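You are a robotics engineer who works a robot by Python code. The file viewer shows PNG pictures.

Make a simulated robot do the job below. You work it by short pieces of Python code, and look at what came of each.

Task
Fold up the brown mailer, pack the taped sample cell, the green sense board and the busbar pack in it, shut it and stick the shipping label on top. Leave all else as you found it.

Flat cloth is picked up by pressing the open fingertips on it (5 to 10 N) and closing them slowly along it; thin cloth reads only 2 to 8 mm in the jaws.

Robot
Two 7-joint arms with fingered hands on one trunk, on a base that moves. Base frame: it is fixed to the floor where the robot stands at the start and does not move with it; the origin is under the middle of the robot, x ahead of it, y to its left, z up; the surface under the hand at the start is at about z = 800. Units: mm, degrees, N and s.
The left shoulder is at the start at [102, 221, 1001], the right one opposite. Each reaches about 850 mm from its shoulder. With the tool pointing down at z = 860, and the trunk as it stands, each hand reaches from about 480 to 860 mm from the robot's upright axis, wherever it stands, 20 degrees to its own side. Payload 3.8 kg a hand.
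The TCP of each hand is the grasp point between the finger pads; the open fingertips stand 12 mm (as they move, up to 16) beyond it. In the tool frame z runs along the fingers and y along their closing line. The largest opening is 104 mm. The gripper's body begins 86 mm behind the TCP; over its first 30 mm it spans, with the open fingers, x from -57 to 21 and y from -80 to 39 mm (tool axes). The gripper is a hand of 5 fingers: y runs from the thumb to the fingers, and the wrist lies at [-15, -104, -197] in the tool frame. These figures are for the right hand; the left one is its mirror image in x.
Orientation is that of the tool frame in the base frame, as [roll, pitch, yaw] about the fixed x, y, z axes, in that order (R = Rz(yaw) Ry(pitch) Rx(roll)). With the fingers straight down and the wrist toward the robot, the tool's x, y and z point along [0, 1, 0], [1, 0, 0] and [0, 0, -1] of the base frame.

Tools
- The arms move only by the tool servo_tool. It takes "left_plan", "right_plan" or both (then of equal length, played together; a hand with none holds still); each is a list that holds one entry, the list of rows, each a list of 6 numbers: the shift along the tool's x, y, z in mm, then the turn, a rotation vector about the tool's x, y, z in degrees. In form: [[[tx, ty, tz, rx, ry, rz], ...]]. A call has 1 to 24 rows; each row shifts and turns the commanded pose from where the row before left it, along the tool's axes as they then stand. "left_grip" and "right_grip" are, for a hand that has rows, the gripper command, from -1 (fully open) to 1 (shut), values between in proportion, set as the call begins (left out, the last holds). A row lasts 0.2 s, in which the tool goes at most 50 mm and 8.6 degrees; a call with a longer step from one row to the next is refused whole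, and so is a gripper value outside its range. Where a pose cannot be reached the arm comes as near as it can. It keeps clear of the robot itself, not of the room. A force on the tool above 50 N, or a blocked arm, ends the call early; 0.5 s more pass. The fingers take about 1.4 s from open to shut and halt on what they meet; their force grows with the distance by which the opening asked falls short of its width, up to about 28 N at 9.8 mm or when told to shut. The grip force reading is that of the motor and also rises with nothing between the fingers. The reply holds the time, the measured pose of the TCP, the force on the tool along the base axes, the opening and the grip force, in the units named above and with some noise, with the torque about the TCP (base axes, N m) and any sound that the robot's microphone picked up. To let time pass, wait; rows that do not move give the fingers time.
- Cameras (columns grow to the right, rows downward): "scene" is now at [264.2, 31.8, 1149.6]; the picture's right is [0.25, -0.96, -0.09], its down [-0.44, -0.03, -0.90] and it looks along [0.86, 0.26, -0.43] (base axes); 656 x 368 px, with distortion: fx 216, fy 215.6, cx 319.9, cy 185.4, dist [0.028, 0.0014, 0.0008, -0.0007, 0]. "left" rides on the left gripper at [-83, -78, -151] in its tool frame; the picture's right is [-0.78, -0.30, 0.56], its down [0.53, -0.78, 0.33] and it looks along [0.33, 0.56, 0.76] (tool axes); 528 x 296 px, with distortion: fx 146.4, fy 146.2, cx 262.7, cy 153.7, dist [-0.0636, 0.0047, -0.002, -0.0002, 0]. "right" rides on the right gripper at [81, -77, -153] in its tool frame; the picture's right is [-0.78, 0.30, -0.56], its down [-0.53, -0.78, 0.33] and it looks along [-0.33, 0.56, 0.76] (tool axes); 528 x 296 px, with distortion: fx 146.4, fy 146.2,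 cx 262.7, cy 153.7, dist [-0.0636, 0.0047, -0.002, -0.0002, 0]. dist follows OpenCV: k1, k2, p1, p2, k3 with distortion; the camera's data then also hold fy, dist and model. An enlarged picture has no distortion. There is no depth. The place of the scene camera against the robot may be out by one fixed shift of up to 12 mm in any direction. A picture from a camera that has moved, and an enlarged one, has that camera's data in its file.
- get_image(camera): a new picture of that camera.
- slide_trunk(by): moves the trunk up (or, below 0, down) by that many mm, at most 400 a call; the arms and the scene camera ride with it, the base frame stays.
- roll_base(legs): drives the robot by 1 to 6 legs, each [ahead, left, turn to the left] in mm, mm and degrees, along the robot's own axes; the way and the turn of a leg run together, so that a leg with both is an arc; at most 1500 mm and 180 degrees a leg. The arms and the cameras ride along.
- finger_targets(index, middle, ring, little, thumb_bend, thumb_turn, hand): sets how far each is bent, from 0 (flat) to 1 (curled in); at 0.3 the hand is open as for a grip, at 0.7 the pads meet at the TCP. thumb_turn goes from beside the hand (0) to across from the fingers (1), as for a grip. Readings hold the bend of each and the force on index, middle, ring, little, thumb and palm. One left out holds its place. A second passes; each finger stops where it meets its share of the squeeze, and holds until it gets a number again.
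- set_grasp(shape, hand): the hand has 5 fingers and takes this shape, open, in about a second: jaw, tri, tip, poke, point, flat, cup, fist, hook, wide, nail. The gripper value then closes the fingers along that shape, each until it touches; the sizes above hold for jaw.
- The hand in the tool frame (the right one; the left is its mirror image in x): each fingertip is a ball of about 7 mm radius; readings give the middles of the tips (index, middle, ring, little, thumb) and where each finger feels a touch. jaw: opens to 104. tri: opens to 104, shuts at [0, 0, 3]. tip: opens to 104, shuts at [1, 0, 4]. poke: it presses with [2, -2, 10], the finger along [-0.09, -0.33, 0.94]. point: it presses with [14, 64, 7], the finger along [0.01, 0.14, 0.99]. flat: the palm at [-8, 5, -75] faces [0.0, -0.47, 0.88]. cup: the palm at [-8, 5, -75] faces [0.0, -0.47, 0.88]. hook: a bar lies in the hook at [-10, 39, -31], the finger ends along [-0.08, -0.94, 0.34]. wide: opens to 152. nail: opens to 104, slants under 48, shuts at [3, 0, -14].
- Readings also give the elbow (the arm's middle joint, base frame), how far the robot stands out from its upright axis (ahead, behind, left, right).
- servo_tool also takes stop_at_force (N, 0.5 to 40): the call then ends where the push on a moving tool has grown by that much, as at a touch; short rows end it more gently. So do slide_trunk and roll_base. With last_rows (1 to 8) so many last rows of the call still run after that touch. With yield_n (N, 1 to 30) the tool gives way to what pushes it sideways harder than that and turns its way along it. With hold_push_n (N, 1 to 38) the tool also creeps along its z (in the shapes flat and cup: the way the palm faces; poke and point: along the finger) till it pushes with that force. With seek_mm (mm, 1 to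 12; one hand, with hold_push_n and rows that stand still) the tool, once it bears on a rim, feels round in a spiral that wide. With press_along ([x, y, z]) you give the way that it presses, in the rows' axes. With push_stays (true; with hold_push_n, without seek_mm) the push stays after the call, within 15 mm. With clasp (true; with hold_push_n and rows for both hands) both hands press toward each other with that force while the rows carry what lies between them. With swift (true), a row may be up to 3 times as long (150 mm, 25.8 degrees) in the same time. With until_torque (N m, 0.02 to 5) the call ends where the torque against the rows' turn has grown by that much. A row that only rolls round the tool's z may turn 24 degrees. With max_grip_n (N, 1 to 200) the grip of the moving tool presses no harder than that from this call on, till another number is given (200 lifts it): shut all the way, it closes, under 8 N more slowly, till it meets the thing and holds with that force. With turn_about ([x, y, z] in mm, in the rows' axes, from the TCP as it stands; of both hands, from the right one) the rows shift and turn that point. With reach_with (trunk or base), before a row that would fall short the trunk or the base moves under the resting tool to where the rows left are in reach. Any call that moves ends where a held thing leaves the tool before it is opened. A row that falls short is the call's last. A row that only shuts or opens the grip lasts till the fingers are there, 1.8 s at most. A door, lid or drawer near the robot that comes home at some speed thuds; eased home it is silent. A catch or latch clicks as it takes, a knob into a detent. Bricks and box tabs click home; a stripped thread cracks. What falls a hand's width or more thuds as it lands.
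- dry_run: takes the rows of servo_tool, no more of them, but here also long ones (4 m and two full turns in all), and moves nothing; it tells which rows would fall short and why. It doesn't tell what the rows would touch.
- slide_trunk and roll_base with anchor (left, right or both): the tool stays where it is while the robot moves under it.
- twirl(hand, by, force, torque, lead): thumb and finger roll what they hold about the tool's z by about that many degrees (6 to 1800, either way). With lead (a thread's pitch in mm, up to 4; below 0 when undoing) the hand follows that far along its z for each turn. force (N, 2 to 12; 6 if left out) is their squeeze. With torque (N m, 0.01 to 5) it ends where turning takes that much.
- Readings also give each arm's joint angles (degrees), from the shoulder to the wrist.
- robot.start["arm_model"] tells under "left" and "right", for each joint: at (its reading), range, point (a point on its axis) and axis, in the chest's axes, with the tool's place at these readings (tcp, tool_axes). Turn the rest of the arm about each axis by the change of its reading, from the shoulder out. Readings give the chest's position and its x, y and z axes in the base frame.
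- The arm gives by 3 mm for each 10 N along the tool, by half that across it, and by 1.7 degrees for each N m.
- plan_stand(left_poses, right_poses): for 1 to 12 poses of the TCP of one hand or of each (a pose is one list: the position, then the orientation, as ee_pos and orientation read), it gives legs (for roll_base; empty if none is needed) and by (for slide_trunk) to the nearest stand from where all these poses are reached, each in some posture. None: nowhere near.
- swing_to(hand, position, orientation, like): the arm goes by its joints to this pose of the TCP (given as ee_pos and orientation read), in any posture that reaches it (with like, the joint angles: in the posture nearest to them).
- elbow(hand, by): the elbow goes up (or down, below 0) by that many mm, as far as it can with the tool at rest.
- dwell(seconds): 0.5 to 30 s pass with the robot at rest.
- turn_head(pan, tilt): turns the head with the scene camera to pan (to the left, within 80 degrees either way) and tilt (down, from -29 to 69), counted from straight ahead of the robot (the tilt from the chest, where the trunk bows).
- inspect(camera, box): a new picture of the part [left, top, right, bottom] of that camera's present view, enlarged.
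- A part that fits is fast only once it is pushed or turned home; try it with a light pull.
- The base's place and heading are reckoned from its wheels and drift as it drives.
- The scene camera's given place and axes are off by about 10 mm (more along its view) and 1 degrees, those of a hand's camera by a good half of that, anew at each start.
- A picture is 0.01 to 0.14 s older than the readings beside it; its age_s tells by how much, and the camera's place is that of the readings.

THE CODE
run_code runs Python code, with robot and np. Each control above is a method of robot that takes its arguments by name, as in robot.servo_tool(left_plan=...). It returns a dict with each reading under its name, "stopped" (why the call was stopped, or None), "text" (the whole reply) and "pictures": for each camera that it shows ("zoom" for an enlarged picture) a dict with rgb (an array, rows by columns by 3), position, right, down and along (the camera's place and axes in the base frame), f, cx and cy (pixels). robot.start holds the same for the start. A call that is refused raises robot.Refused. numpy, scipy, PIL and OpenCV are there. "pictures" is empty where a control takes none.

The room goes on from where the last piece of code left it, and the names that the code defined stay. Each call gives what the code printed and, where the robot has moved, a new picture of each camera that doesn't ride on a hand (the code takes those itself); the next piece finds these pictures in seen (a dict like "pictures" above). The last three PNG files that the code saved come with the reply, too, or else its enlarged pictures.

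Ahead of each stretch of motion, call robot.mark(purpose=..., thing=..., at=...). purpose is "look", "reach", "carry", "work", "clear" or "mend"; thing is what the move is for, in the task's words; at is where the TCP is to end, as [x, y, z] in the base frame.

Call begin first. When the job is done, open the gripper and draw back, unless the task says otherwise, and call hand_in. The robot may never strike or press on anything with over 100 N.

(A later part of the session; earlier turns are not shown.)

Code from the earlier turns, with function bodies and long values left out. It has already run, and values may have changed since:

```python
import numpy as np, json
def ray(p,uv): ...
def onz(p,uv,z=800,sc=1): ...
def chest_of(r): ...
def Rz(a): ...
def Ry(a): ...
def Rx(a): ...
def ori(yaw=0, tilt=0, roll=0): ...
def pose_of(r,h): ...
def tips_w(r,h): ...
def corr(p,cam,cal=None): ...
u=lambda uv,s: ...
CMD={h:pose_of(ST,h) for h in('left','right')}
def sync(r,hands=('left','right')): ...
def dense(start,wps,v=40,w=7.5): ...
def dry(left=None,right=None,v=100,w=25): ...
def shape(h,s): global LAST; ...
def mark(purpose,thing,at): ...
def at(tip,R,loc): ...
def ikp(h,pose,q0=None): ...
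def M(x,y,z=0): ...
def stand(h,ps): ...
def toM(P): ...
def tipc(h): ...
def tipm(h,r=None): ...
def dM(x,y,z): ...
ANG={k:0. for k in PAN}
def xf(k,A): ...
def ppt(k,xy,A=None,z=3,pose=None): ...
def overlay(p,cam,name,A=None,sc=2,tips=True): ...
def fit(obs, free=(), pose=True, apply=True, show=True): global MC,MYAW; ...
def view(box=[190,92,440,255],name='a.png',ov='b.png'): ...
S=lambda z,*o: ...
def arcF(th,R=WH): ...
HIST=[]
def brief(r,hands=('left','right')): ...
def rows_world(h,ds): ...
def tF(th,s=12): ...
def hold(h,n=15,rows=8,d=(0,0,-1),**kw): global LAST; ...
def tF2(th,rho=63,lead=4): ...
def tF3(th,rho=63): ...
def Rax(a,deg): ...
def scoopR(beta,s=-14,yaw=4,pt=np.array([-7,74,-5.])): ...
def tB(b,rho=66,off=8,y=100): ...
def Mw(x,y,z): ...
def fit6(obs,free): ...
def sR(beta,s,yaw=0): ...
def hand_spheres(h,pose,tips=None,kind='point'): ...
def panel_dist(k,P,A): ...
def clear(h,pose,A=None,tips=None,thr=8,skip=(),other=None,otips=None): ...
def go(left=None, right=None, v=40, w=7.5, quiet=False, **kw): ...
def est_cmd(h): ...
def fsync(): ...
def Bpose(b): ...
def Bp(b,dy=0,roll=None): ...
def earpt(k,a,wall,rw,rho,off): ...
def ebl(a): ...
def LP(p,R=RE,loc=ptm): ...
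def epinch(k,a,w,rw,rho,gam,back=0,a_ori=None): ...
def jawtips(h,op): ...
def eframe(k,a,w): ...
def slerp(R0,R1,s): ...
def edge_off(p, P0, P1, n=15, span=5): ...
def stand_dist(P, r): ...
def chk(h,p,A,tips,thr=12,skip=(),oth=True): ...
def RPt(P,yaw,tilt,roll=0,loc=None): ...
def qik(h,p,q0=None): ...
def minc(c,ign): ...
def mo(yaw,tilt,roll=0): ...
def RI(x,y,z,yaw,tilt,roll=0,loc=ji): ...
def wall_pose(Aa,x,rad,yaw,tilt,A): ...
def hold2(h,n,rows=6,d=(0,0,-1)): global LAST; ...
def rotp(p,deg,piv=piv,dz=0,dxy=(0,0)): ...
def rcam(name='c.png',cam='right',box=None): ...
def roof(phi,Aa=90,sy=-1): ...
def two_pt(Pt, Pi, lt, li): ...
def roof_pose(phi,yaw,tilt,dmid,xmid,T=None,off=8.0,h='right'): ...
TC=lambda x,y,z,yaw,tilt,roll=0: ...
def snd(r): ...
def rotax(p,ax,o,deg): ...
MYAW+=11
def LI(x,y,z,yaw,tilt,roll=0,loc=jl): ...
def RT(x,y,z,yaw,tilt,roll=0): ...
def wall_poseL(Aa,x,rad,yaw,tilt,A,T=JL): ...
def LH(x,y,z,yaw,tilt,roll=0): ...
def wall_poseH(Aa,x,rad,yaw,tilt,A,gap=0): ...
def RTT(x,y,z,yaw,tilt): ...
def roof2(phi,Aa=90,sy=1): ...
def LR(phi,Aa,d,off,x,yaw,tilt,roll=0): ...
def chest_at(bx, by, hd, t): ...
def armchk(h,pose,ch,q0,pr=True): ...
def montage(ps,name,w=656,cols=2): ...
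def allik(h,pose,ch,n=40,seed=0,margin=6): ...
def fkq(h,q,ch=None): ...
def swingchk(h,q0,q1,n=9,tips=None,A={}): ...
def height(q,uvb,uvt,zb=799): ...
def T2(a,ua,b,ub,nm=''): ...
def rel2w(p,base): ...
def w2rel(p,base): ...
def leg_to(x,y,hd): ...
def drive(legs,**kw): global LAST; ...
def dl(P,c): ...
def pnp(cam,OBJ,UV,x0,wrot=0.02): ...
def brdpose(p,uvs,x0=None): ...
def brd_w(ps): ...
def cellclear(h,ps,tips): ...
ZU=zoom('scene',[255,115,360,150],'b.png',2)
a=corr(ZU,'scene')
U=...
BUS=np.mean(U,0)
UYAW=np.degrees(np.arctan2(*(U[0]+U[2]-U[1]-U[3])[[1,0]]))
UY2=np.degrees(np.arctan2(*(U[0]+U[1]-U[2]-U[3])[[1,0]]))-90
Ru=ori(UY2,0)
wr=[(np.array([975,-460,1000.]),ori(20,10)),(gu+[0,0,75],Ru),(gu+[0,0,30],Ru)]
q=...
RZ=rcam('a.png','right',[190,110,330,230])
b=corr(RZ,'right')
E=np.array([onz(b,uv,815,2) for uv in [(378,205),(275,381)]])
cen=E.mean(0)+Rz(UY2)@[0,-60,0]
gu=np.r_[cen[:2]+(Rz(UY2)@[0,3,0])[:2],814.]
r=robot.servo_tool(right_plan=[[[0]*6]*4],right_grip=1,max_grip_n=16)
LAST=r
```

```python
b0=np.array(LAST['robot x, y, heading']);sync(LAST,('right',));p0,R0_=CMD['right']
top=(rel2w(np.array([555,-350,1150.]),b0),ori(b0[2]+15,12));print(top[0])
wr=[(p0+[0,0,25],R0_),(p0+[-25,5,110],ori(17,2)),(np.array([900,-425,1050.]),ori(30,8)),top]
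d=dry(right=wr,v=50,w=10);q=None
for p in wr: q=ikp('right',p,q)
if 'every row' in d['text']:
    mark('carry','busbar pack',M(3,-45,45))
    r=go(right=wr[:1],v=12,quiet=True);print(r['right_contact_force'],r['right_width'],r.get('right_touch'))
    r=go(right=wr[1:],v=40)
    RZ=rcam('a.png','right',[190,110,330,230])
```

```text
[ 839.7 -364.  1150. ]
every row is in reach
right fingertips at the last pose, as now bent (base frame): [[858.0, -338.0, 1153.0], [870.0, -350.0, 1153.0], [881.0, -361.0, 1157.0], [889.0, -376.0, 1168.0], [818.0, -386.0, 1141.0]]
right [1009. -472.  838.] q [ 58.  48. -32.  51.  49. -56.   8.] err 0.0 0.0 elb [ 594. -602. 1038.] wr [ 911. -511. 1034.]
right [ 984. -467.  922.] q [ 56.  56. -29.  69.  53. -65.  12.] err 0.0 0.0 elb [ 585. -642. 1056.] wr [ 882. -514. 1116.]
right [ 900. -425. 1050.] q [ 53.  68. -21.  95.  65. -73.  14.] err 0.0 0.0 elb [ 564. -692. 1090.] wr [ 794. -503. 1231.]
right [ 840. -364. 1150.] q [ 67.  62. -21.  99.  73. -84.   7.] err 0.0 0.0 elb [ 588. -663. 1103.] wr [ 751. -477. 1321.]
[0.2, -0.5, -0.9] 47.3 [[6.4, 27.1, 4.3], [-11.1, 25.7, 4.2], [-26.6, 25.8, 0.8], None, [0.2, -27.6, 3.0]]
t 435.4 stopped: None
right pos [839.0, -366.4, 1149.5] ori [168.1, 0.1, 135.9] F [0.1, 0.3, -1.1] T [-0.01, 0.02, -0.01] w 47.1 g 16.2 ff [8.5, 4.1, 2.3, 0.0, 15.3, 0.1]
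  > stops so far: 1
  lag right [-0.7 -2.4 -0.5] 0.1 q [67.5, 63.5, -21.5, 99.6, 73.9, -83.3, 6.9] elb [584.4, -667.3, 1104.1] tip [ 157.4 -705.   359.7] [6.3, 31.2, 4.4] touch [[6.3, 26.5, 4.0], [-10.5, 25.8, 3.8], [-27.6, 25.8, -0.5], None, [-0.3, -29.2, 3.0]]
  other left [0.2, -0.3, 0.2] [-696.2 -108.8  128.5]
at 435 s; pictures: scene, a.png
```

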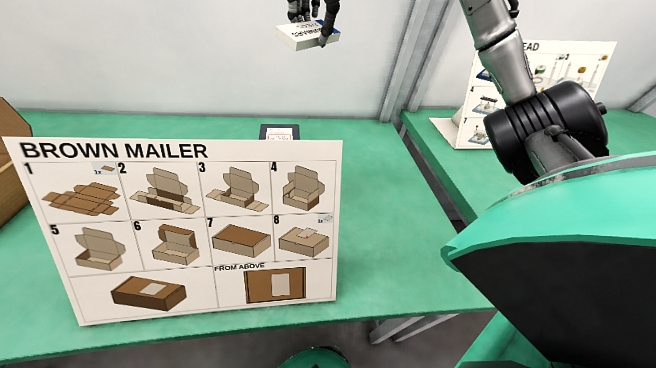

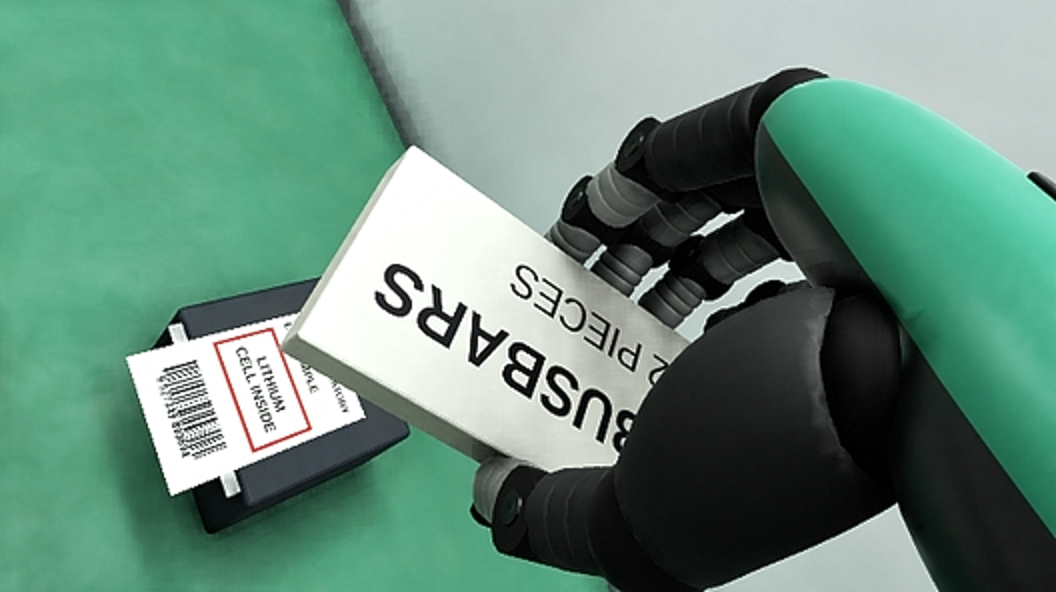

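```python
def arc_poses(leg,n=12):
    b=np.array(LAST['robot x, y, heading'],float);out=[]
    for t in np.linspace(0,1,n):
        th=leg[2]*t;d=np.sinc(np.radians(th)/2/np.pi)*t*(Rz(b[2]+th/2)@np.array([leg[0],leg[1],0]));out.append(np.array([b[0]+d[0],b[1]+d[1],b[2]+th]))
    return out
def arm_pts(h):
    ps_,P=fkq(h,LAST[h+'_joint angles']);H,rad,_=hand_spheres(h,pose_of(LAST,h))
    return np.vstack([H,np.linspace(P[1],P[3],8),np.linspace(P[3],P[5],8),P[3:4]]),np.r_[rad,np.full(16,50),75]
def drivechk(leg):
    b0=np.array(LAST['robot x, y, heading'])
    for h in('left','right'):
        P,rad=arm_pts(h);Rl=[w2rel(p,b0) for p in P]
        print(h,[round(stand_dist(np.array([rel2w(p,b) for p in Rl]),rad)) for b in arc_poses(leg)])
lg=leg_to(128,385,0);drivechk(lg)
r=drive([lg])
r=robot.turn_head(pan=0,tilt=40);LAST=r
z=view([225,60,425,230],'a.png','b.png')
```

```text
left [433, 442, 448, 456, 469, 488, 512, 541, 573, 608, 646, 686]
right [153, 129, 103, 90, 93, 89, 80, 74, 70, 68, 67, 69]
t 439.8 stopped: None
left pos [275.8, 1049.3, 931.9] ori [-179.6, -1.2, 42.4] F [-0.1, 0.1, -0.1] T [0.02, -0.06, 0.0] w 48.6 g 0.0 ff [0.1, 0.0, 0.0, 0.0, 0.0, 0.0]
right pos [683.3, 49.3, 1149.2] ori [168.1, 0.0, 105.3] F [0.3, 0.2, -1.4] T [0.02, 0.01, 0.0] w 47.1 g 16.3 ff [8.6, 4.7, 2.3, 0.0, 15.9, 0.0]
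  > stops so far: 1
[124.6, 396.3, 0.3] [81.2, 127.5, -91.7, 79.8, 139.5, -83.1, -103.9] [25.6, 870.4, 1195.0] [67.4, 63.6, -21.5, 99.5, 73.9, -83.3, 6.9] [311.3, -76.2, 1105.9]
at 441 s; pictures: scene, a.png, b.png
```

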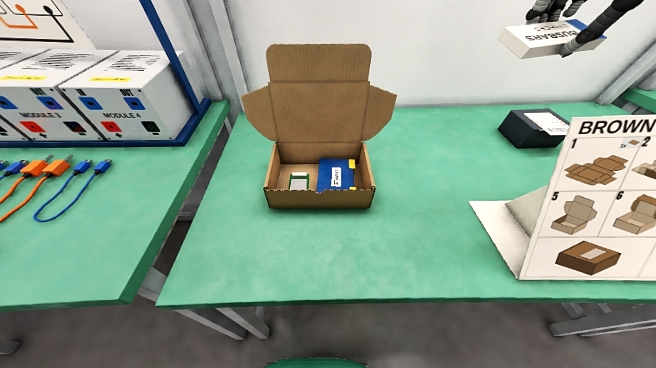

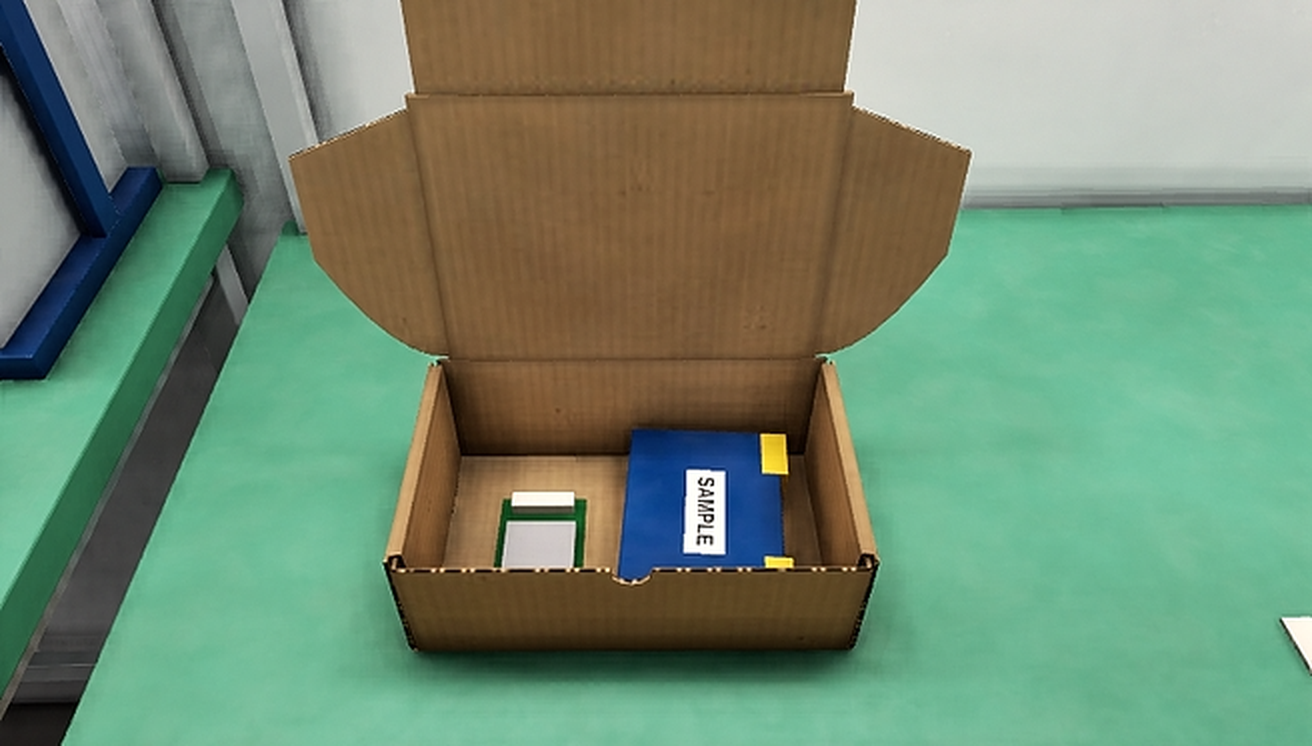

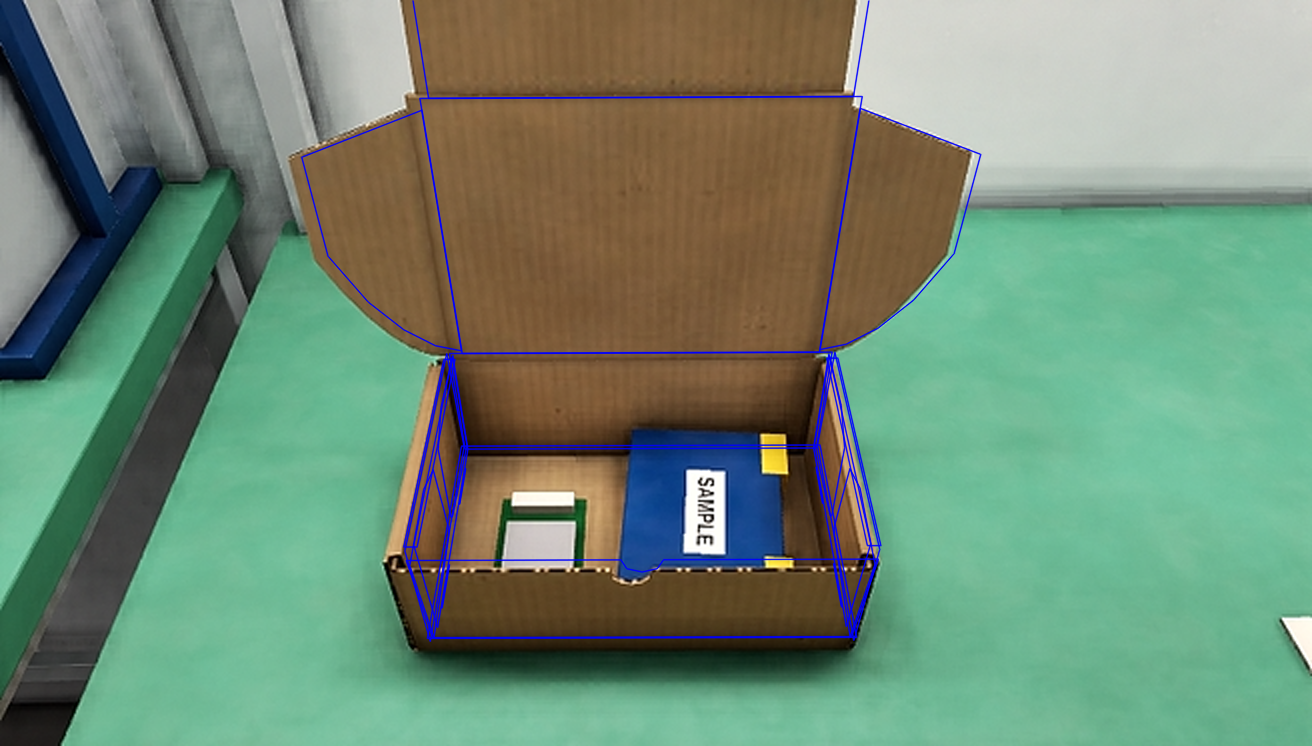

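```python
fit(S(z,('B',(82.3,118),(461,455)),('B',(82.3,-118),(806,455)),('lid',(318.2,117),(406,93)),('lid',(318.2,-117),(853,91)),('dL',(287.6,183),(290,156)),('dR',(287.6,-183),(971,151)),('dL',(228.6,183),(314,257)),('dR',(228.6,-183),(948,253)),('F',(-82.3,127),(413,650)),('F',(-82.3,-127),(854,648)),('F',(-159.6,11),(612,572)),('F',(-159.6,-11),(653,572)),('B',(159.6,114),(450,359)),('B',(159.6,-114),(816,357))),free=('lid','B','F'))
for k in('lid','B','F'): ANG[k]=(ANG[k]+180)%360-180
overlay(z,'scene','b.png')
a=corr(z,'scene')
print('spine',[np.round(toM(onz(a,uv,879,2)),1) for uv in [(386,556),(403,556),(862,555),(879,555),(430,364),(443,364),(823,362),(835,362)]])
print('cell',[np.round(toM(onz(a,uv,827,2)),1) for uv in [(632,430),(785,434),(620,565),(793,558)]])
RZ=rcam('a.png','right',[190,110,330,230]);b=corr(RZ,'right');pH,RH=pose_of(LAST,'right')
def ontool(b,uv,zt,pH,RH):
    d=ray(b,u(uv,2));o=b['position'];t=((pH+RH[:,2]*zt-o)@RH[:,2])/(d@RH[:,2]);return RH.T@(o+d*t-pH)
print([np.round(ontool(b,uv,-2.5,pH,RH),1) for uv in [(413,145),(296,337)]])
```

```text
pose [703.2 388.1   0.7] {'lid': np.float64(-0.3), 'B': np.float64(84.3), 'F': np.float64(84.5)} res [ 0.3  1.4 -1.4  0.1 -0.3  0.9  1.2  0.5  2.1 -0.6 -1.8  0.   2.8  0.3 -2.2  0.6  0.1 -0.4 -0.2 -0.6 -0.4  0.   0.6 -0.1  1.4  0.4 -2.6  0.4]
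spine [array([-77.7, 127.6,  80. ]), array([-77.7, 118.8,  80. ]), array([ -78.7, -118.4,   80. ]), array([ -78.8, -127.2,   80. ]), array([ 82.2, 126.9,  80. ]), array([ 82.1, 118.7,  80. ]), array([  82. , -119.9,   80. ]), array([  82. , -127.4,   80. ])]
cell [array([77.9,  0.3, 28. ]), array([  73.1, -101.1,   28. ]), array([-40.2,   7.6,  28. ]), array([-35.5, -94. ,  28. ])]
[array([55.3, 28.9, -2.5]), array([ 57.2, -26.7,  -2.5])]
at 441 s; pictures: b.png, a.png
```

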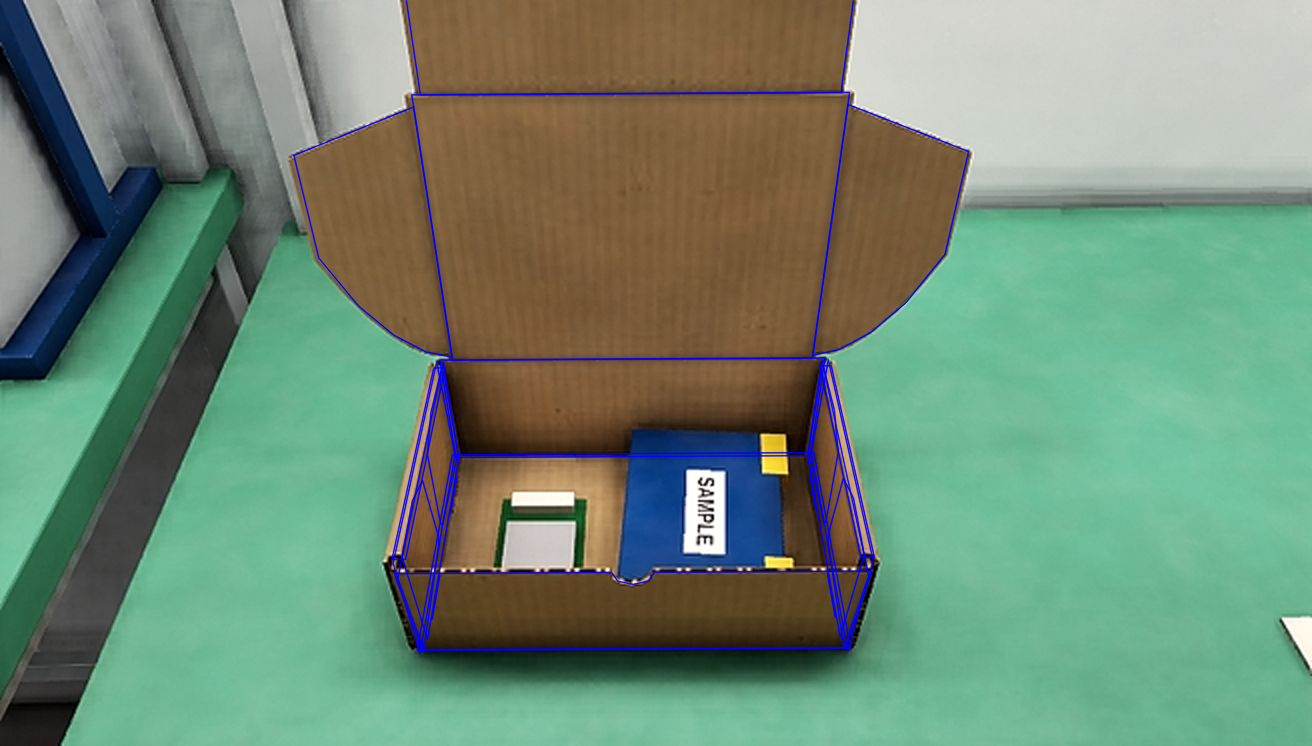

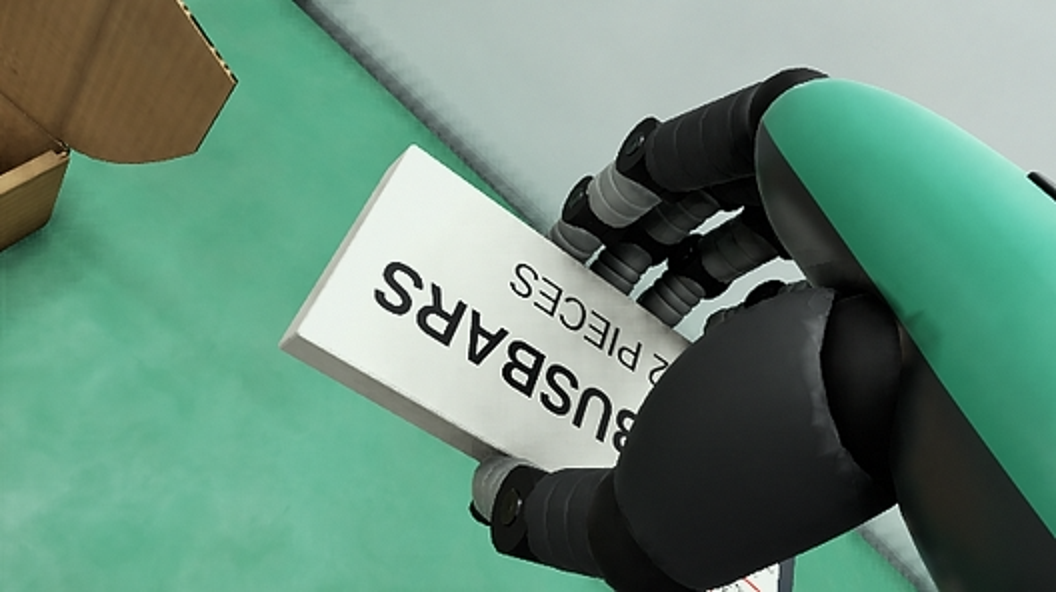

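```python
sync(LAST,('right',));Ru=mo(88,0)
wr=[(np.array([690,200,1050.]),ori(50,6)),(M(0,-70,150),mo(80,0)),(M(8,-45,100),Ru),(M(8,-45,56),Ru)]
d=dry(right=wr+[(M(8,-45,40),Ru)],v=50,w=10);q=None
for p in wr+[(M(8,-45,40),Ru)]: q=ikp('right',p,q);print(chk('right',p,{},LAST['right_fingertips'],15))
if 'every row' in d['text']:
    r=go(right=wr,v=38,w=7.5);print(toM(r['right_ee_pos']))
    RZ=rcam('a.png','right',[150,70,370,260])
```

```text
every row is in reach
right fingertips at the last pose, as now bent (base frame): [[707.0, 373.0, 836.0], [724.0, 373.0, 836.0], [741.0, 373.0, 840.0], [756.0, 369.0, 852.0], [710.0, 309.0, 837.0]]
right [ 690.  200. 1050.] q [ 65.  47. -31.  96.  81. -83. -16.] err 0.0 0.0 elb [ 368.  -24. 1061.] wr [ 621.   95. 1235.]
{}
right [704. 318. 949.] q [ 69.  26. -43.  75.  81. -86. -45.] err 0.0 0.0 elb [ 425.   69. 1041.] wr [ 702.  213. 1146.]
{}
right [712. 343. 899.] q [ 68.  20. -46.  65.  81. -84. -57.] err 0.0 0.0 elb [ 432.  100. 1033.] wr [ 724.  238. 1096.]
{}
right [712. 343. 855.] q [ 65.  19. -47.  63.  80. -81. -60.] err 0.0 0.0 elb [ 426.  104. 1018.] wr [ 724.  238. 1052.]
{}
right [712. 343. 839.] q [ 64.  19. -47.  61.  80. -79. -62.] err 0.0 0.0 elb [ 424.  106. 1013.] wr [ 724.  238. 1036.]
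{}
t 444.6 stopped: None
right pos [712.3, 339.5, 854.8] ori [179.9, 0.1, 178.9] F [-0.4, -0.1, -1.3] T [0.0, 0.02, -0.04] w 46.7 g 16.2 ff [8.3, 4.4, 2.8, 0.0, 15.7, 0.1]
  > stops so far: 1
  lag right [ 0.6 -3.7 -0.2] 0.2 q [65.0, 19.3, -46.4, 62.6, 80.3, -81.1, -61.1] elb [423.9, 100.7, 1018.2] tip [ 4.4 10.5 52.9] [6.3, 31.2, 4.4] touch [[5.8, 27.2, 4.1], [-10.8, 26.4, 3.9], [-28.2, 26.4, 0.4], None, [-0.5, -27.4, 3.7]]
  other left [0.8, 0.5, -0.3] [-397.7  633.4  129.4]
[  8.5 -48.7  55.8]
at 445 s; pictures: scene, a.png
```

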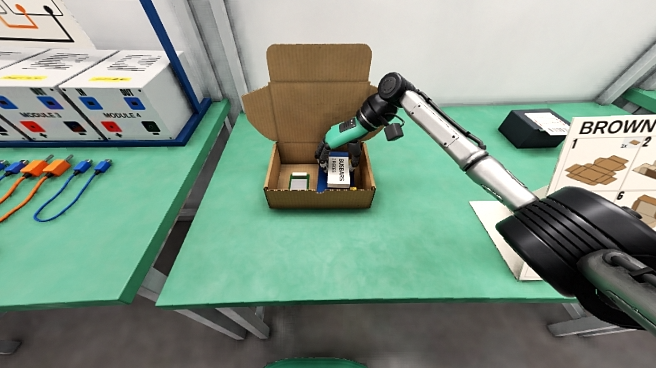

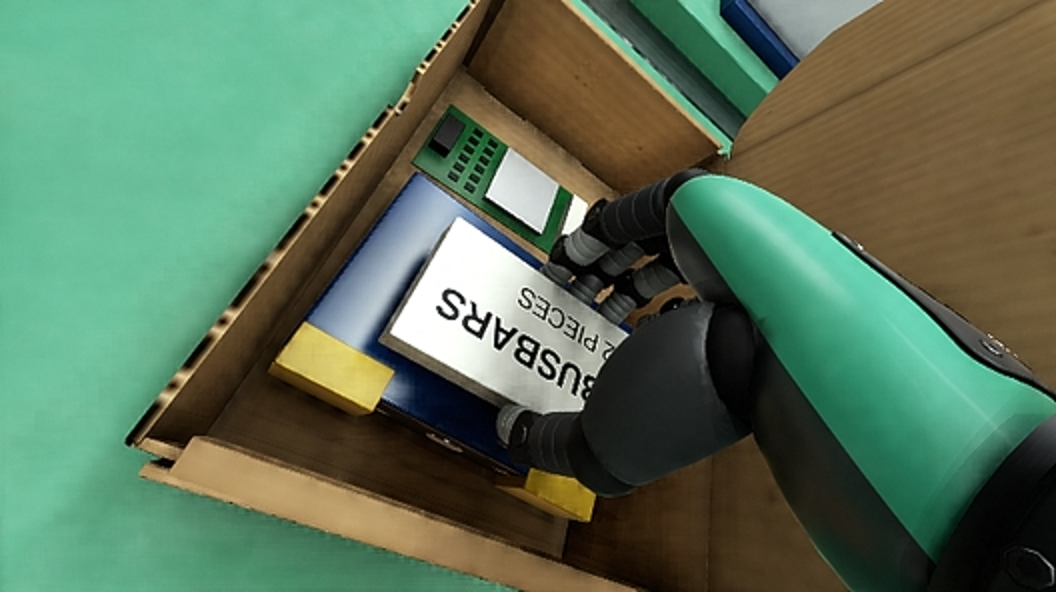

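```python
p0,R0_=CMD['right']
r=go(right=[(p0+dM(0,3,-9),R0_),(p0+dM(0,3,-20),R0_)],v=4,stop_at_force=2.5);print(toM(r['right_ee_pos']))
mark('clear','busbar pack',M(0,-60,130))
r=robot.servo_tool(right_plan=[[[0]*6]*2],right_grip=-0.33);LAST=r;HIST.append(r);brief(r,('right',))
RZ=rcam('a.png','right',[150,70,370,260]);b=corr(RZ,'right')
```

```text
t 446.2 stopped: stopped in row 6 (right hand): the force on the tool changed by as much as was asked; the commanded pose now lies on the row's line, as far along as the tool got
right pos [711.5, 344.2, 843.4] ori [179.9, 0.1, 178.9] F [-0.4, -0.3, -0.8] T [-0.03, -0.02, -0.01] w 46.7 g 16.0 ff [9.2, 4.6, 2.2, 0.0, 15.7, 0.0]
  > stops so far: 1
  lag right [-0.2 -2.   0. ] 0.2 q [64.9, 18.9, -48.4, 61.5, 81.1, -79.0, -61.7] elb [423.5, 105.2, 1018.0] tip [ 3.6 15.2 41.5] [6.3, 31.2, 4.4] touch [[6.1, 27.2, 4.1], [-11.1, 25.8, 3.3], [-28.6, 25.8, 0.2], None, [-0.3, -28.0, 2.9]]
  other left [-0.8, -0.2, -0.3] [-397.5  633.2  129.4]
[  7.8 -44.   44.4]
t 447.6 stopped: None
right pos [711.5, 344.2, 843.0] ori [179.9, 0.1, 178.9] F [-0.1, -0.2, 0.6] T [0.01, -0.03, -0.03] w 69.7 g 0.2 ff [0.0, 0.1, 0.0, 0.0, 0.1, 0.0]
  > stops so far: 1
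at 448 s; pictures: scene, a.png
```

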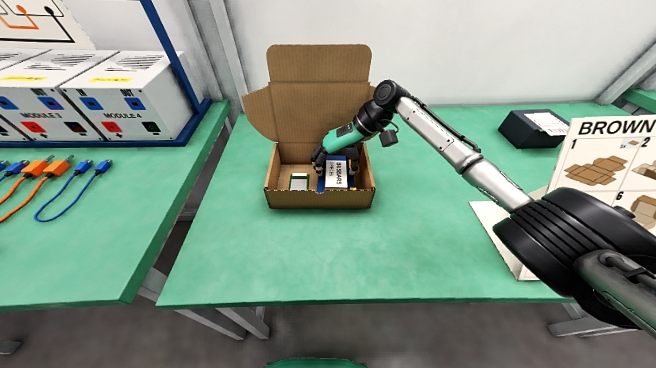

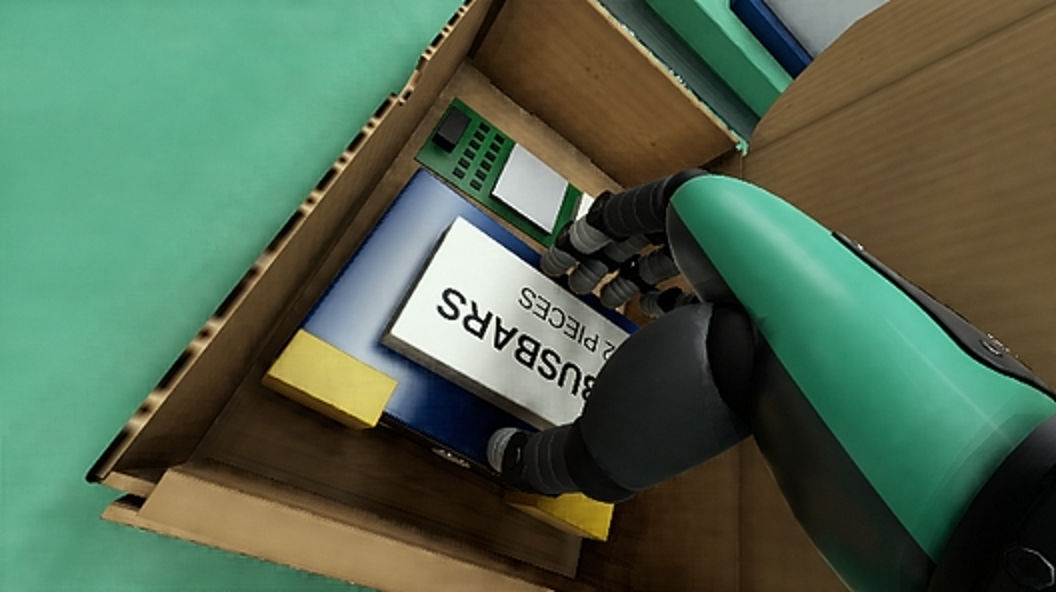

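```python
print('cell front corners',[np.round(toM(onz(b,uv,827,2)),1) for uv in [(300,330),(420,168)]],'front floor',[np.round(toM(onz(b,uv,801,2)),1) for uv in [(192,455),(462,66)]],'board',[np.round(toM(onz(b,uv,802.6,2)),1) for uv in [(415,158),(456,98)]])
sync(LAST);p0,R0_=CMD['right']
r=go(right=[(p0+[0,0,25],R0_),(p0+dM(-8,-5,80),R0_),(M(-30,-150,175),mo(60,0,15))],v=40)
shape('left','flat');shape('right','flat');sync(LAST)
z=view([225,30,425,230],'a.png',None)
```

```text
cell front corners [array([-74.4, -74.5,  28. ]), array([-69.4,  10.6,  28. ])] front floor [array([ -81.3, -117.2,    2. ]), array([-79.7, 115.7,   2. ])] board [array([-73.5,  32.9,   3.6]), array([-72.5,  87.5,   3.6])]
t 449.7 stopped: None
right pos [675.4, 239.2, 976.4] ori [179.9, -14.7, 150.3] F [0.4, 0.0, -0.2] T [0.01, -0.01, -0.01] w 69.9 g 0.0 ff [0.1, 0.1, 0.0, 0.0, 0.1, 0.0]
  > stops so far: 1
  lag right [0.3 1.5 2.4] 0.5 q [64.0, 37.5, -35.1, 82.3, 87.6, -89.7, -24.1] elb [392.2, 13.3, 1040.9] tip [ -5.4 -94.3 176.1] [6.3, 41.6, 4.2] touch None
  other left [-0.7, 0.2, -0.9] [-397.9  633.1  129.6]
left flat [[-12.6, 92.6, -19.8], [10.7, 101.0, -14.2], [33.5, 91.8, -19.0], [55.4, 69.1, -29.9], [-46.1, 53.2, -46.8]] [0.05, 0.04, 0.05, 0.11, 0.34, 0.15]
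right flat [[10.7, 95.5, -23.3], [-10.6, 99.8, -13.0], [-32.0, 91.5, -18.2], [-54.4, 72.3, -32.0], [46.4, 53.9, -45.1]] [0.01, 0.05, 0.06, 0.04, 0.33, 0.13]
at 451 s; pictures: scene, a.png
```

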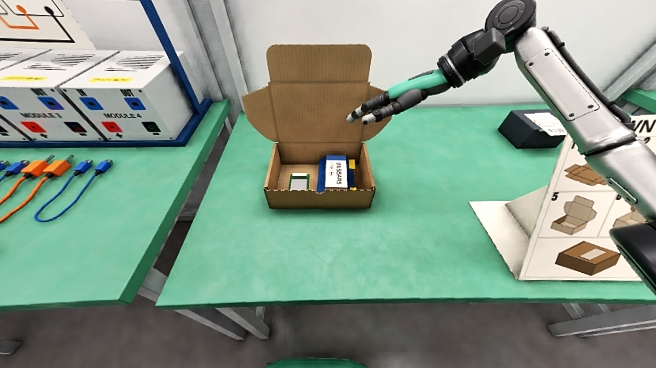

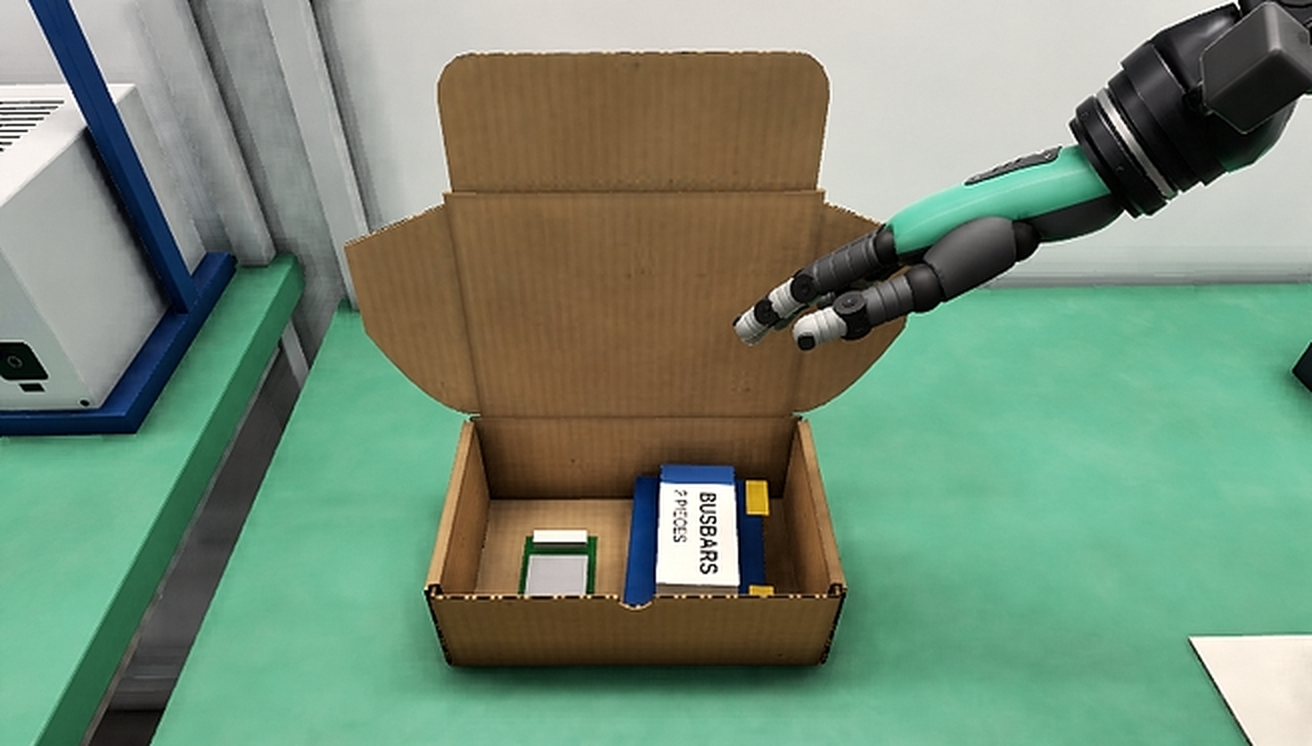

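```python
sc=corr(robot.get_image(camera='scene')['pictures']['scene'],'scene');print('stand',onz(sc,(571,117),1065),onz(sc,(519,279),801))
FT={'right':[[11,94,-21],[-10.6,100.5,-13.5],[-32.5,91.5,-18.5],[-55,71,-31],[46,53.5,-46]]}
FT['left']=[[-x,y,z_] for x,y,z_ in FT['right']]
SG={'right':1,'left':-1}
def hR(h,yaw,pitch,roll=0):
    s=SG[h];L=np.array([1.,0,0]);N=np.array([0,s,0.]);c,sn=np.cos(np.radians(28)),np.sin(np.radians(28))
    R0=np.c_[[0,0,s],c*L-sn*N,sn*L+c*N]
    return Rz(MYAW+s*yaw)@Ry(pitch)@Rx(-s*roll)@R0
def FP(h,T,yaw,pitch,roll=0,i=1):   # T: middle fingertip centre in M, given for the right side (y<0), mirrored for the left
    return at(M(T[0],T[1]*SG[h],T[2]),hR(h,yaw,pitch,roll),FT[h][i])
def hinge(phi):
    b=np.interp(phi,[60,80,96],[89,87,84.3]);return np.array([82.3+77.3*np.cos(np.radians(b)),0,1+77.3*np.sin(np.radians(b))]),b
def lidA(phi,th=0,tau=0):
    b=hinge(phi)[1];return {'B':b,'lid':180-phi-b,'dL':th,'dR':th,'tuck':tau}
def flapT(phi,th,s=105,d=27,fa=23):
    H,_=hinge(phi);ph,t,f=np.radians([phi,th,fa]);uu=np.array([-np.cos(ph),0,np.sin(ph)]);nn=np.array([-np.sin(ph),0,-np.cos(ph)]);Y=np.array([0,1.,0])
    C=H+s*uu-114*Y
    if th<90-fa: return C+69*(np.sin(t)*nn-np.cos(t)*Y)+d*(-np.cos(f)*nn+np.sin(f)*Y)-8*(np.sin(f)*nn+np.cos(f)*Y)
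    return C+(69-d)*(np.sin(t)*nn-np.cos(t)*Y)+8*(-np.cos(t)*nn-np.sin(t)*Y)
SEQ=[(96,0),(88,5),(82,12),(80,22),(79,35),(78,50),(78,67),(77,82),(76,97),(65,97),(52,97),(38,97)]
YAWL,PIT=3,15
Q={}
for h in('right','left'):
    pre=FP(h,flapT(96,0)+[0,-16,0],YAWL,PIT)
    sols=allik(h,pre,chest_of(LAST),30)
    print(h,'now',LAST[h+'_joint angles'])
    for q in sols: print('  ',np.round(q),np.round(fkq(h,q)[1][3]))
for ph,th in SEQ:
    T=flapT(ph,th);ps_=FP('right',T,YAWL,PIT);print(ph,th,np.round(T),chk('right',ps_,lidA(ph,th),FT['right'],6,oth=False))
```

```text
stand [ 605.3    8.6 1065. ] [456.   -5.2 801. ]
right now [64.0, 37.5, -35.2, 82.1, 87.6, -89.8, -24.3]
   [  37.   52.  -32.  106. -129.   24.  -76.] [293. -43. 997.]
   [ 71.  65. -77. 106.  18. -12. 157.] [ 313.  -76. 1093.]
   [ 26.  32. -11. 106.  53. -40.  82.] [285.  26. 925.]
   [  36.   52.  -32.  106. -128.   25.  -76.] [293. -42. 995.]
   [  25.   15.    1.  106. -131.   52. -111.] [288.  99. 892.]
   [  27.   34.  -13.  106. -126.   38.  -96.] [285.  18. 930.]
   [  29.  -11.   18.  106. -142.   68. -131.] [308. 222. 894.]
   [ 34.  48. -27. 106.  53. -28.  99.] [290. -32. 980.]
   [ 32.  46. -24. 106.  54. -29.  96.] [289. -24. 971.]
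   [ 25.  25.  -6. 106.  52. -45.  76.] [285.  56. 908.]
   [  29.   41.  -18.  106. -126.   34.  -90.] [286.  -5. 950.]
   [  35.   50.  -29.  106. -127.   26.  -79.] [291. -36. 987.]
   [ 31.  44. -22. 106.  54. -31.  94.] [288. -19. 964.]
   [ 29.  40. -17. 106.  54. -34.  89.] [286.  -3. 948.]
   [ 63.  64. -67. 106.  29. -13. 143.] [ 309.  -73. 1076.]
left now [81.2, 127.5, -91.8, 79.8, 139.5, -83.0, -103.9]
   [  36.   48.  -31.  108. -138.   28.  -69.] [295. 827. 981.]
   [ 69.  63. -75. 108.  13. -17. 161.] [ 318.  867. 1084.]
   [ 28.  36. -18. 108.  45. -36.  95.] [287. 785. 937.]
   [  35.   47.  -30.  108. -138.   29.  -70.] [294. 824. 978.]
   [  34.   46.  -29.  108. -137.   29.  -72.] [293. 820. 973.]
   [  24.   11.   -0.  108. -137.   52. -108.] [284. 678. 886.]
   [  26.   29.  -12.  108. -134.   41.  -93.] [284. 756. 916.]
   [  28.  -16.   18.  108. -147.   68. -131.] [301. 548. 897.]
   [ 32.  43. -25. 108.  44. -32. 103.] [291. 810. 961.]
   [ 30.  40. -21. 108.  45. -34.  99.] [289. 798. 948.]
   [ 24.  18.  -4. 108.  44. -48.  77.] [283. 706. 893.]
   [  27.   32.  -15.  108. -134.   39.  -90.] [285. 768. 924.]
   [ -45.  141.   21.  108.  -45.  -34. -100.] [ 377.  797. 1271.]
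   [ 28.  36. -18. 108.  45. -37.  94.] [287. 783. 935.]
   [ 26.  28. -11. 108.  45. -42.  86.] [284. 750. 913.]
   [ 56.  60. -59. 108.  25. -19. 143.] [ 311.  861. 1053.]
96 0 [ 129. -180.  179.] {'dR:t0': -2, 'dR:t1': -2, 'dR:t2': -3, 'dR:t3': 4}
88 5 [ 106. -180.  184.] {'dR:t0': 1, 'dR:t1': -1, 'dR:t2': -5}
82 12 [  86. -178.  184.] {'dR:t0': 4, 'dR:t1': -2, 'dR:t2': -6}
80 22 [  70. -175.  182.] {'dR:t0': 5, 'dR:f1': 6, 'dR:t1': -2, 'dR:t2': -6}
79 35 [  55. -167.  179.] {'dR:t0': 6, 'dR:f1': 6, 'dR:t1': -2, 'dR:t2': -6}
78 50 [  40. -155.  176.] {'dR:t0': 5, 'dR:f1': 5, 'dR:t1': -2, 'dR:t2': -6}
78 67 [  29. -138.  174.] {'dR:t0': 2, 'dR:f1': 5, 'dR:t1': -2, 'dR:t2': -7}
77 82 [  23. -128.  171.] {'dR:t0': 3, 'dR:t1': -1, 'dR:t2': -2}
76 97 [  19. -117.  170.] {'dR:t0': 3, 'dR:t1': 0, 'dR:t2': 3}
65 97 [   1. -117.  155.] {'dR:t0': 2, 'dR:t1': 0, 'dR:t2': 3}
52 97 [ -15. -117.  135.] {'dR:t0': 2, 'dR:t1': 0, 'dR:t2': 3}
38 97 [ -25. -117.  109.] {'F:t3': 3, 'eFR:t2': 4, 'eFR:t3': -7, 'AR:t2': 3, 'AR:t3': -8, 'SR:t2': 1, 'SR:t3': -6, 'IR:t2': 1, 'IR:t3': -5, 'dR:t0': 1, 'dR:t1': 0, 'dR:t2': 3}
at 451 s; pictures: none, as the robot has not moved
```

```python
def flap_pose(h,phi,th,yaw,pit,roll,s=112,d=27):
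    T=flapT(phi,th,s,d,20+yaw);A={**ANG,**lidA(phi,th)};k='dR' if h=='right' else 'dL'
    for it in range(6):
        ps_=FP(h,T,yaw,pit,roll);P,rad,nm=hand_spheres(h,ps_,FT[h]);dd=panel_dist(k,P,A)-rad
        P2=hand_spheres(h,FP(h,T+[0,-5,0],yaw,pit,roll),FT[h])[0]
        T=T+[0,0.7*dd.min(),0]
    return FP(h,T,yaw,pit,roll),T
SEQ=[(96,0,3,6,6),(88,5,3,6,6),(82,12,4,7,6),(80,22,5,8,6),(79,35,6,9,6),(78,50,8,10,6),(78,67,10,11,6),(77,82,12,12,6),(76,97,14,14,6),(65,97,16,16,6),(52,97,18,19,6),(39,97,20,22,6)]
for ph,th,yw,pt,rl in SEQ:
    ps_,T=flap_pose('right',ph,th,yw,pt,rl,s=np.interp(ph,[39,76],[116,108]));print(ph,th,np.round(T),chk('right',ps_,lidA(ph,th),FT['right'],7,oth=False))
```

```text
96 0 [ 129. -184.  182.] {'dR:t0': 0, 'dR:t1': 1, 'dR:t2': 4, 'dR:t3': 4}
88 5 [ 106. -183.  187.] {'dR:t0': 0, 'dR:t1': 0, 'dR:t2': 1, 'dR:t3': 6}
82 12 [  85. -181.  187.] {'dR:t0': 3, 'dR:t1': 0, 'dR:t2': 0}
80 22 [  70. -177.  185.] {'dR:t0': 5, 'dR:t1': 1, 'dR:t2': 0}
79 35 [  54. -170.  182.] {'dR:t0': 6, 'dR:t1': 1, 'dR:t2': 0}
78 50 [  39. -157.  179.] {'dR:t0': 6, 'dR:t1': 1, 'dR:t2': 0}
78 67 [  29. -141.  176.] {'dR:t0': 4, 'dR:t1': 2, 'dR:t2': 0}
77 82 [  22. -128.  174.] {'dR:t0': 2, 'dR:t1': 0, 'dR:t2': 3}
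76 97 [  18. -117.  173.] {'dR:t0': 2, 'dR:t1': 0}
65 97 [  -1. -117.  160.] {'dR:t0': 1, 'dR:t1': 0}
52 97 [ -20. -117.  141.] {'dR:t0': 0, 'dR:t1': 0}
39 97 [ -33. -118.  118.] {'dR:t0': 0, 'dR:t1': 1}
at 451 s; pictures: none, as the robot has not moved
```

```python
def preps(h): return [FP(h,[20,-212,200],3,8,8),FP(h,[90,-204,184],3,6,6),FP(h,[132,-200,182],3,6,6)]
pL=preps('left');q1=ikp('left',pL[0],np.array([36,48,-31,108,44,-30,105.]))
swingchk('left',LAST['left_joint angles'],q1,tips=FT['left'])
pR=preps('right');T0=toM(tips_w(LAST,'right')[1]);print(T0)
wr=[FP('right',[10,-130,200],35,22,55),FP('right',[15,-190,200],14,14,25)]+pR
d=dry(right=wr,v=50,w=10);q=None
for p in dense(CMD['right'],wr,50,12): q=ikp('right',p,q);print(chk('right',p,{},FT['right'],15,oth=False))
print('left rows');d=dry(left=[(np.array([450,850,1000.]),slerp(CMD['left'][1],pL[0][1],0.5)),pL[0]],v=50,w=10)
```

```text
left [ 637.  544. 1013.] q [  2.  53.  -7. 132.  33. -27. 106.] err 0.0 0.0 elb [188. 851. 972.] wr [ 459.  677. 1041.]
0.0 tcp [ 276. 1048.  931.] elb [  27.  869. 1195.] wr [ 214. 1132. 1129.] {}
0.12 tcp [ 345. 1030.  920.] elb [  77.  890. 1206.] wr [ 331. 1088. 1136.] {}
0.25 tcp [420. 988. 897.] elb [ 126.  905. 1200.] wr [ 424. 1019. 1118.] {'bench:t0': 24, 'bench:t1': 13, 'bench:t2': 20}
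0.38 tcp [492. 919. 867.] elb [ 170.  912. 1179.] wr [ 485.  937. 1090.] {'bench:t0': -7, 'bench:f1': 24, 'bench:t1': -17, 'bench:t2': -8, 'bench:t3': 12}
0.5 tcp [553. 825. 843.] elb [ 203.  912. 1146.] wr [ 516.  853. 1061.] {'bench:f0': 15, 'bench:t0': -18, 'bench:f1': 11, 'bench:t1': -28, 'bench:f2': 17, 'bench:t2': -21, 'bench:t3': -3, 'bench:thumb': 9, 'bench:thtip': 9}
0.62 tcp [598. 719. 841.] elb [ 223.  905. 1103.] wr [ 521.  780. 1042.] {'bench:f1': 20, 'bench:t1': -13, 'bench:f2': 23, 'bench:t2': -11, 'bench:t3': -1, 'bench:thenar': 25, 'bench:thumb': 19}
0.75 tcp [625. 623. 872.] elb [ 227.  892. 1057.] wr [ 509.  724. 1034.] {}
0.88 tcp [638. 559. 934.] elb [ 215.  874. 1012.] wr [ 487.  690. 1035.] {}
1.0 tcp [ 637.  544. 1013.] elb [188. 851. 972.] wr [ 459.  677. 1041.] {}
[ 32.6 -68.8 186.7]
every row is in reach
right fingertips at the last pose, as now bent (base frame): [[831.0, 185.0, 1001.0], [837.0, 190.0, 978.0], [826.0, 186.0, 958.0], [800.0, 179.0, 939.0], [787.0, 186.0, 1041.0]]
right [661. 239. 980.] q [ 59.  42. -32.  90.  88. -85. -12.] err 0.0 0.0 elb [ 370.   -5. 1028.] wr [ 651.  106. 1159.]
{}
right [645. 239. 983.] q [ 52.  46. -28.  99.  88. -80.  -0.] err 0.0 0.0 elb [ 345.  -24. 1020.] wr [ 620.   97. 1154.]
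{}
right [630. 239. 987.] q [ 46.  51. -24. 107.  86. -74.  12.] err 0.0 0.0 elb [ 318.  -42. 1017.] wr [ 587.   92. 1150.]
{}
right [615. 239. 991.] q [ 38.  56. -19. 115.  84. -69.  26.] err 0.0 0.0 elb [ 290.  -58. 1018.] wr [ 554.   91. 1147.]
{}
right [618. 237. 994.] q [ 31.  57. -14. 117.  84. -62.  33.] err 0.0 0.0 elb [ 269.  -64. 1012.] wr [ 539.   80. 1132.]
{}
right [620. 236. 997.] q [ 23.  57.  -8. 120.  82. -56.  41.] err 0.0 0.0 elb [ 248.  -66. 1004.] wr [ 524.   73. 1117.]
{}
right [ 622.  235. 1001.] q [ 15.  56.  -3. 123.  78. -51.  50.] err 0.0 0.0 elb [228. -63. 991.] wr [ 508.   71. 1101.]
{}
right [ 625.  233. 1004.] q [  8.  52.   2. 126.  72. -47.  60.] err 0.0 0.0 elb [209. -53. 974.] wr [ 491.   74. 1087.]
{}
right [ 633.  232. 1008.] q [  3.  45.   4. 128.  64. -42.  67.] err 0.0 0.0 elb [191. -30. 945.] wr [ 478.   80. 1063.]
{}
right [ 641.  231. 1013.] q [  0.  35.   5. 129.  55. -38.  74.] err 0.0 0.0 elb [176.   7. 913.] wr [ 467.   93. 1041.]
{}
right [ 676.  235. 1004.] q [  7.  34.  -0. 121.  55. -36.  71.] err 0.0 0.0 elb [205.  16. 909.] wr [ 501.   98. 1027.]
{}
right [711. 240. 996.] q [ 14.  32.  -4. 113.  57. -33.  67.] err 0.0 0.0 elb [233.  26. 907.] wr [ 535.  102. 1013.]
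{}
right [752. 244. 994.] q [ 22.  29.  -9. 104.  58. -33.  64.] err 0.0 0.0 elb [271.  38. 911.] wr [ 577.  107. 1011.]
{}
left rows
every row is in reach
left fingertips at the last pose, as now bent (base frame): [[715.0, 603.0, 1023.0], [723.0, 606.0, 999.0], [711.0, 610.0, 980.0], [683.0, 615.0, 961.0], [673.0, 602.0, 1059.0]]
at 451 s; pictures: scene
```

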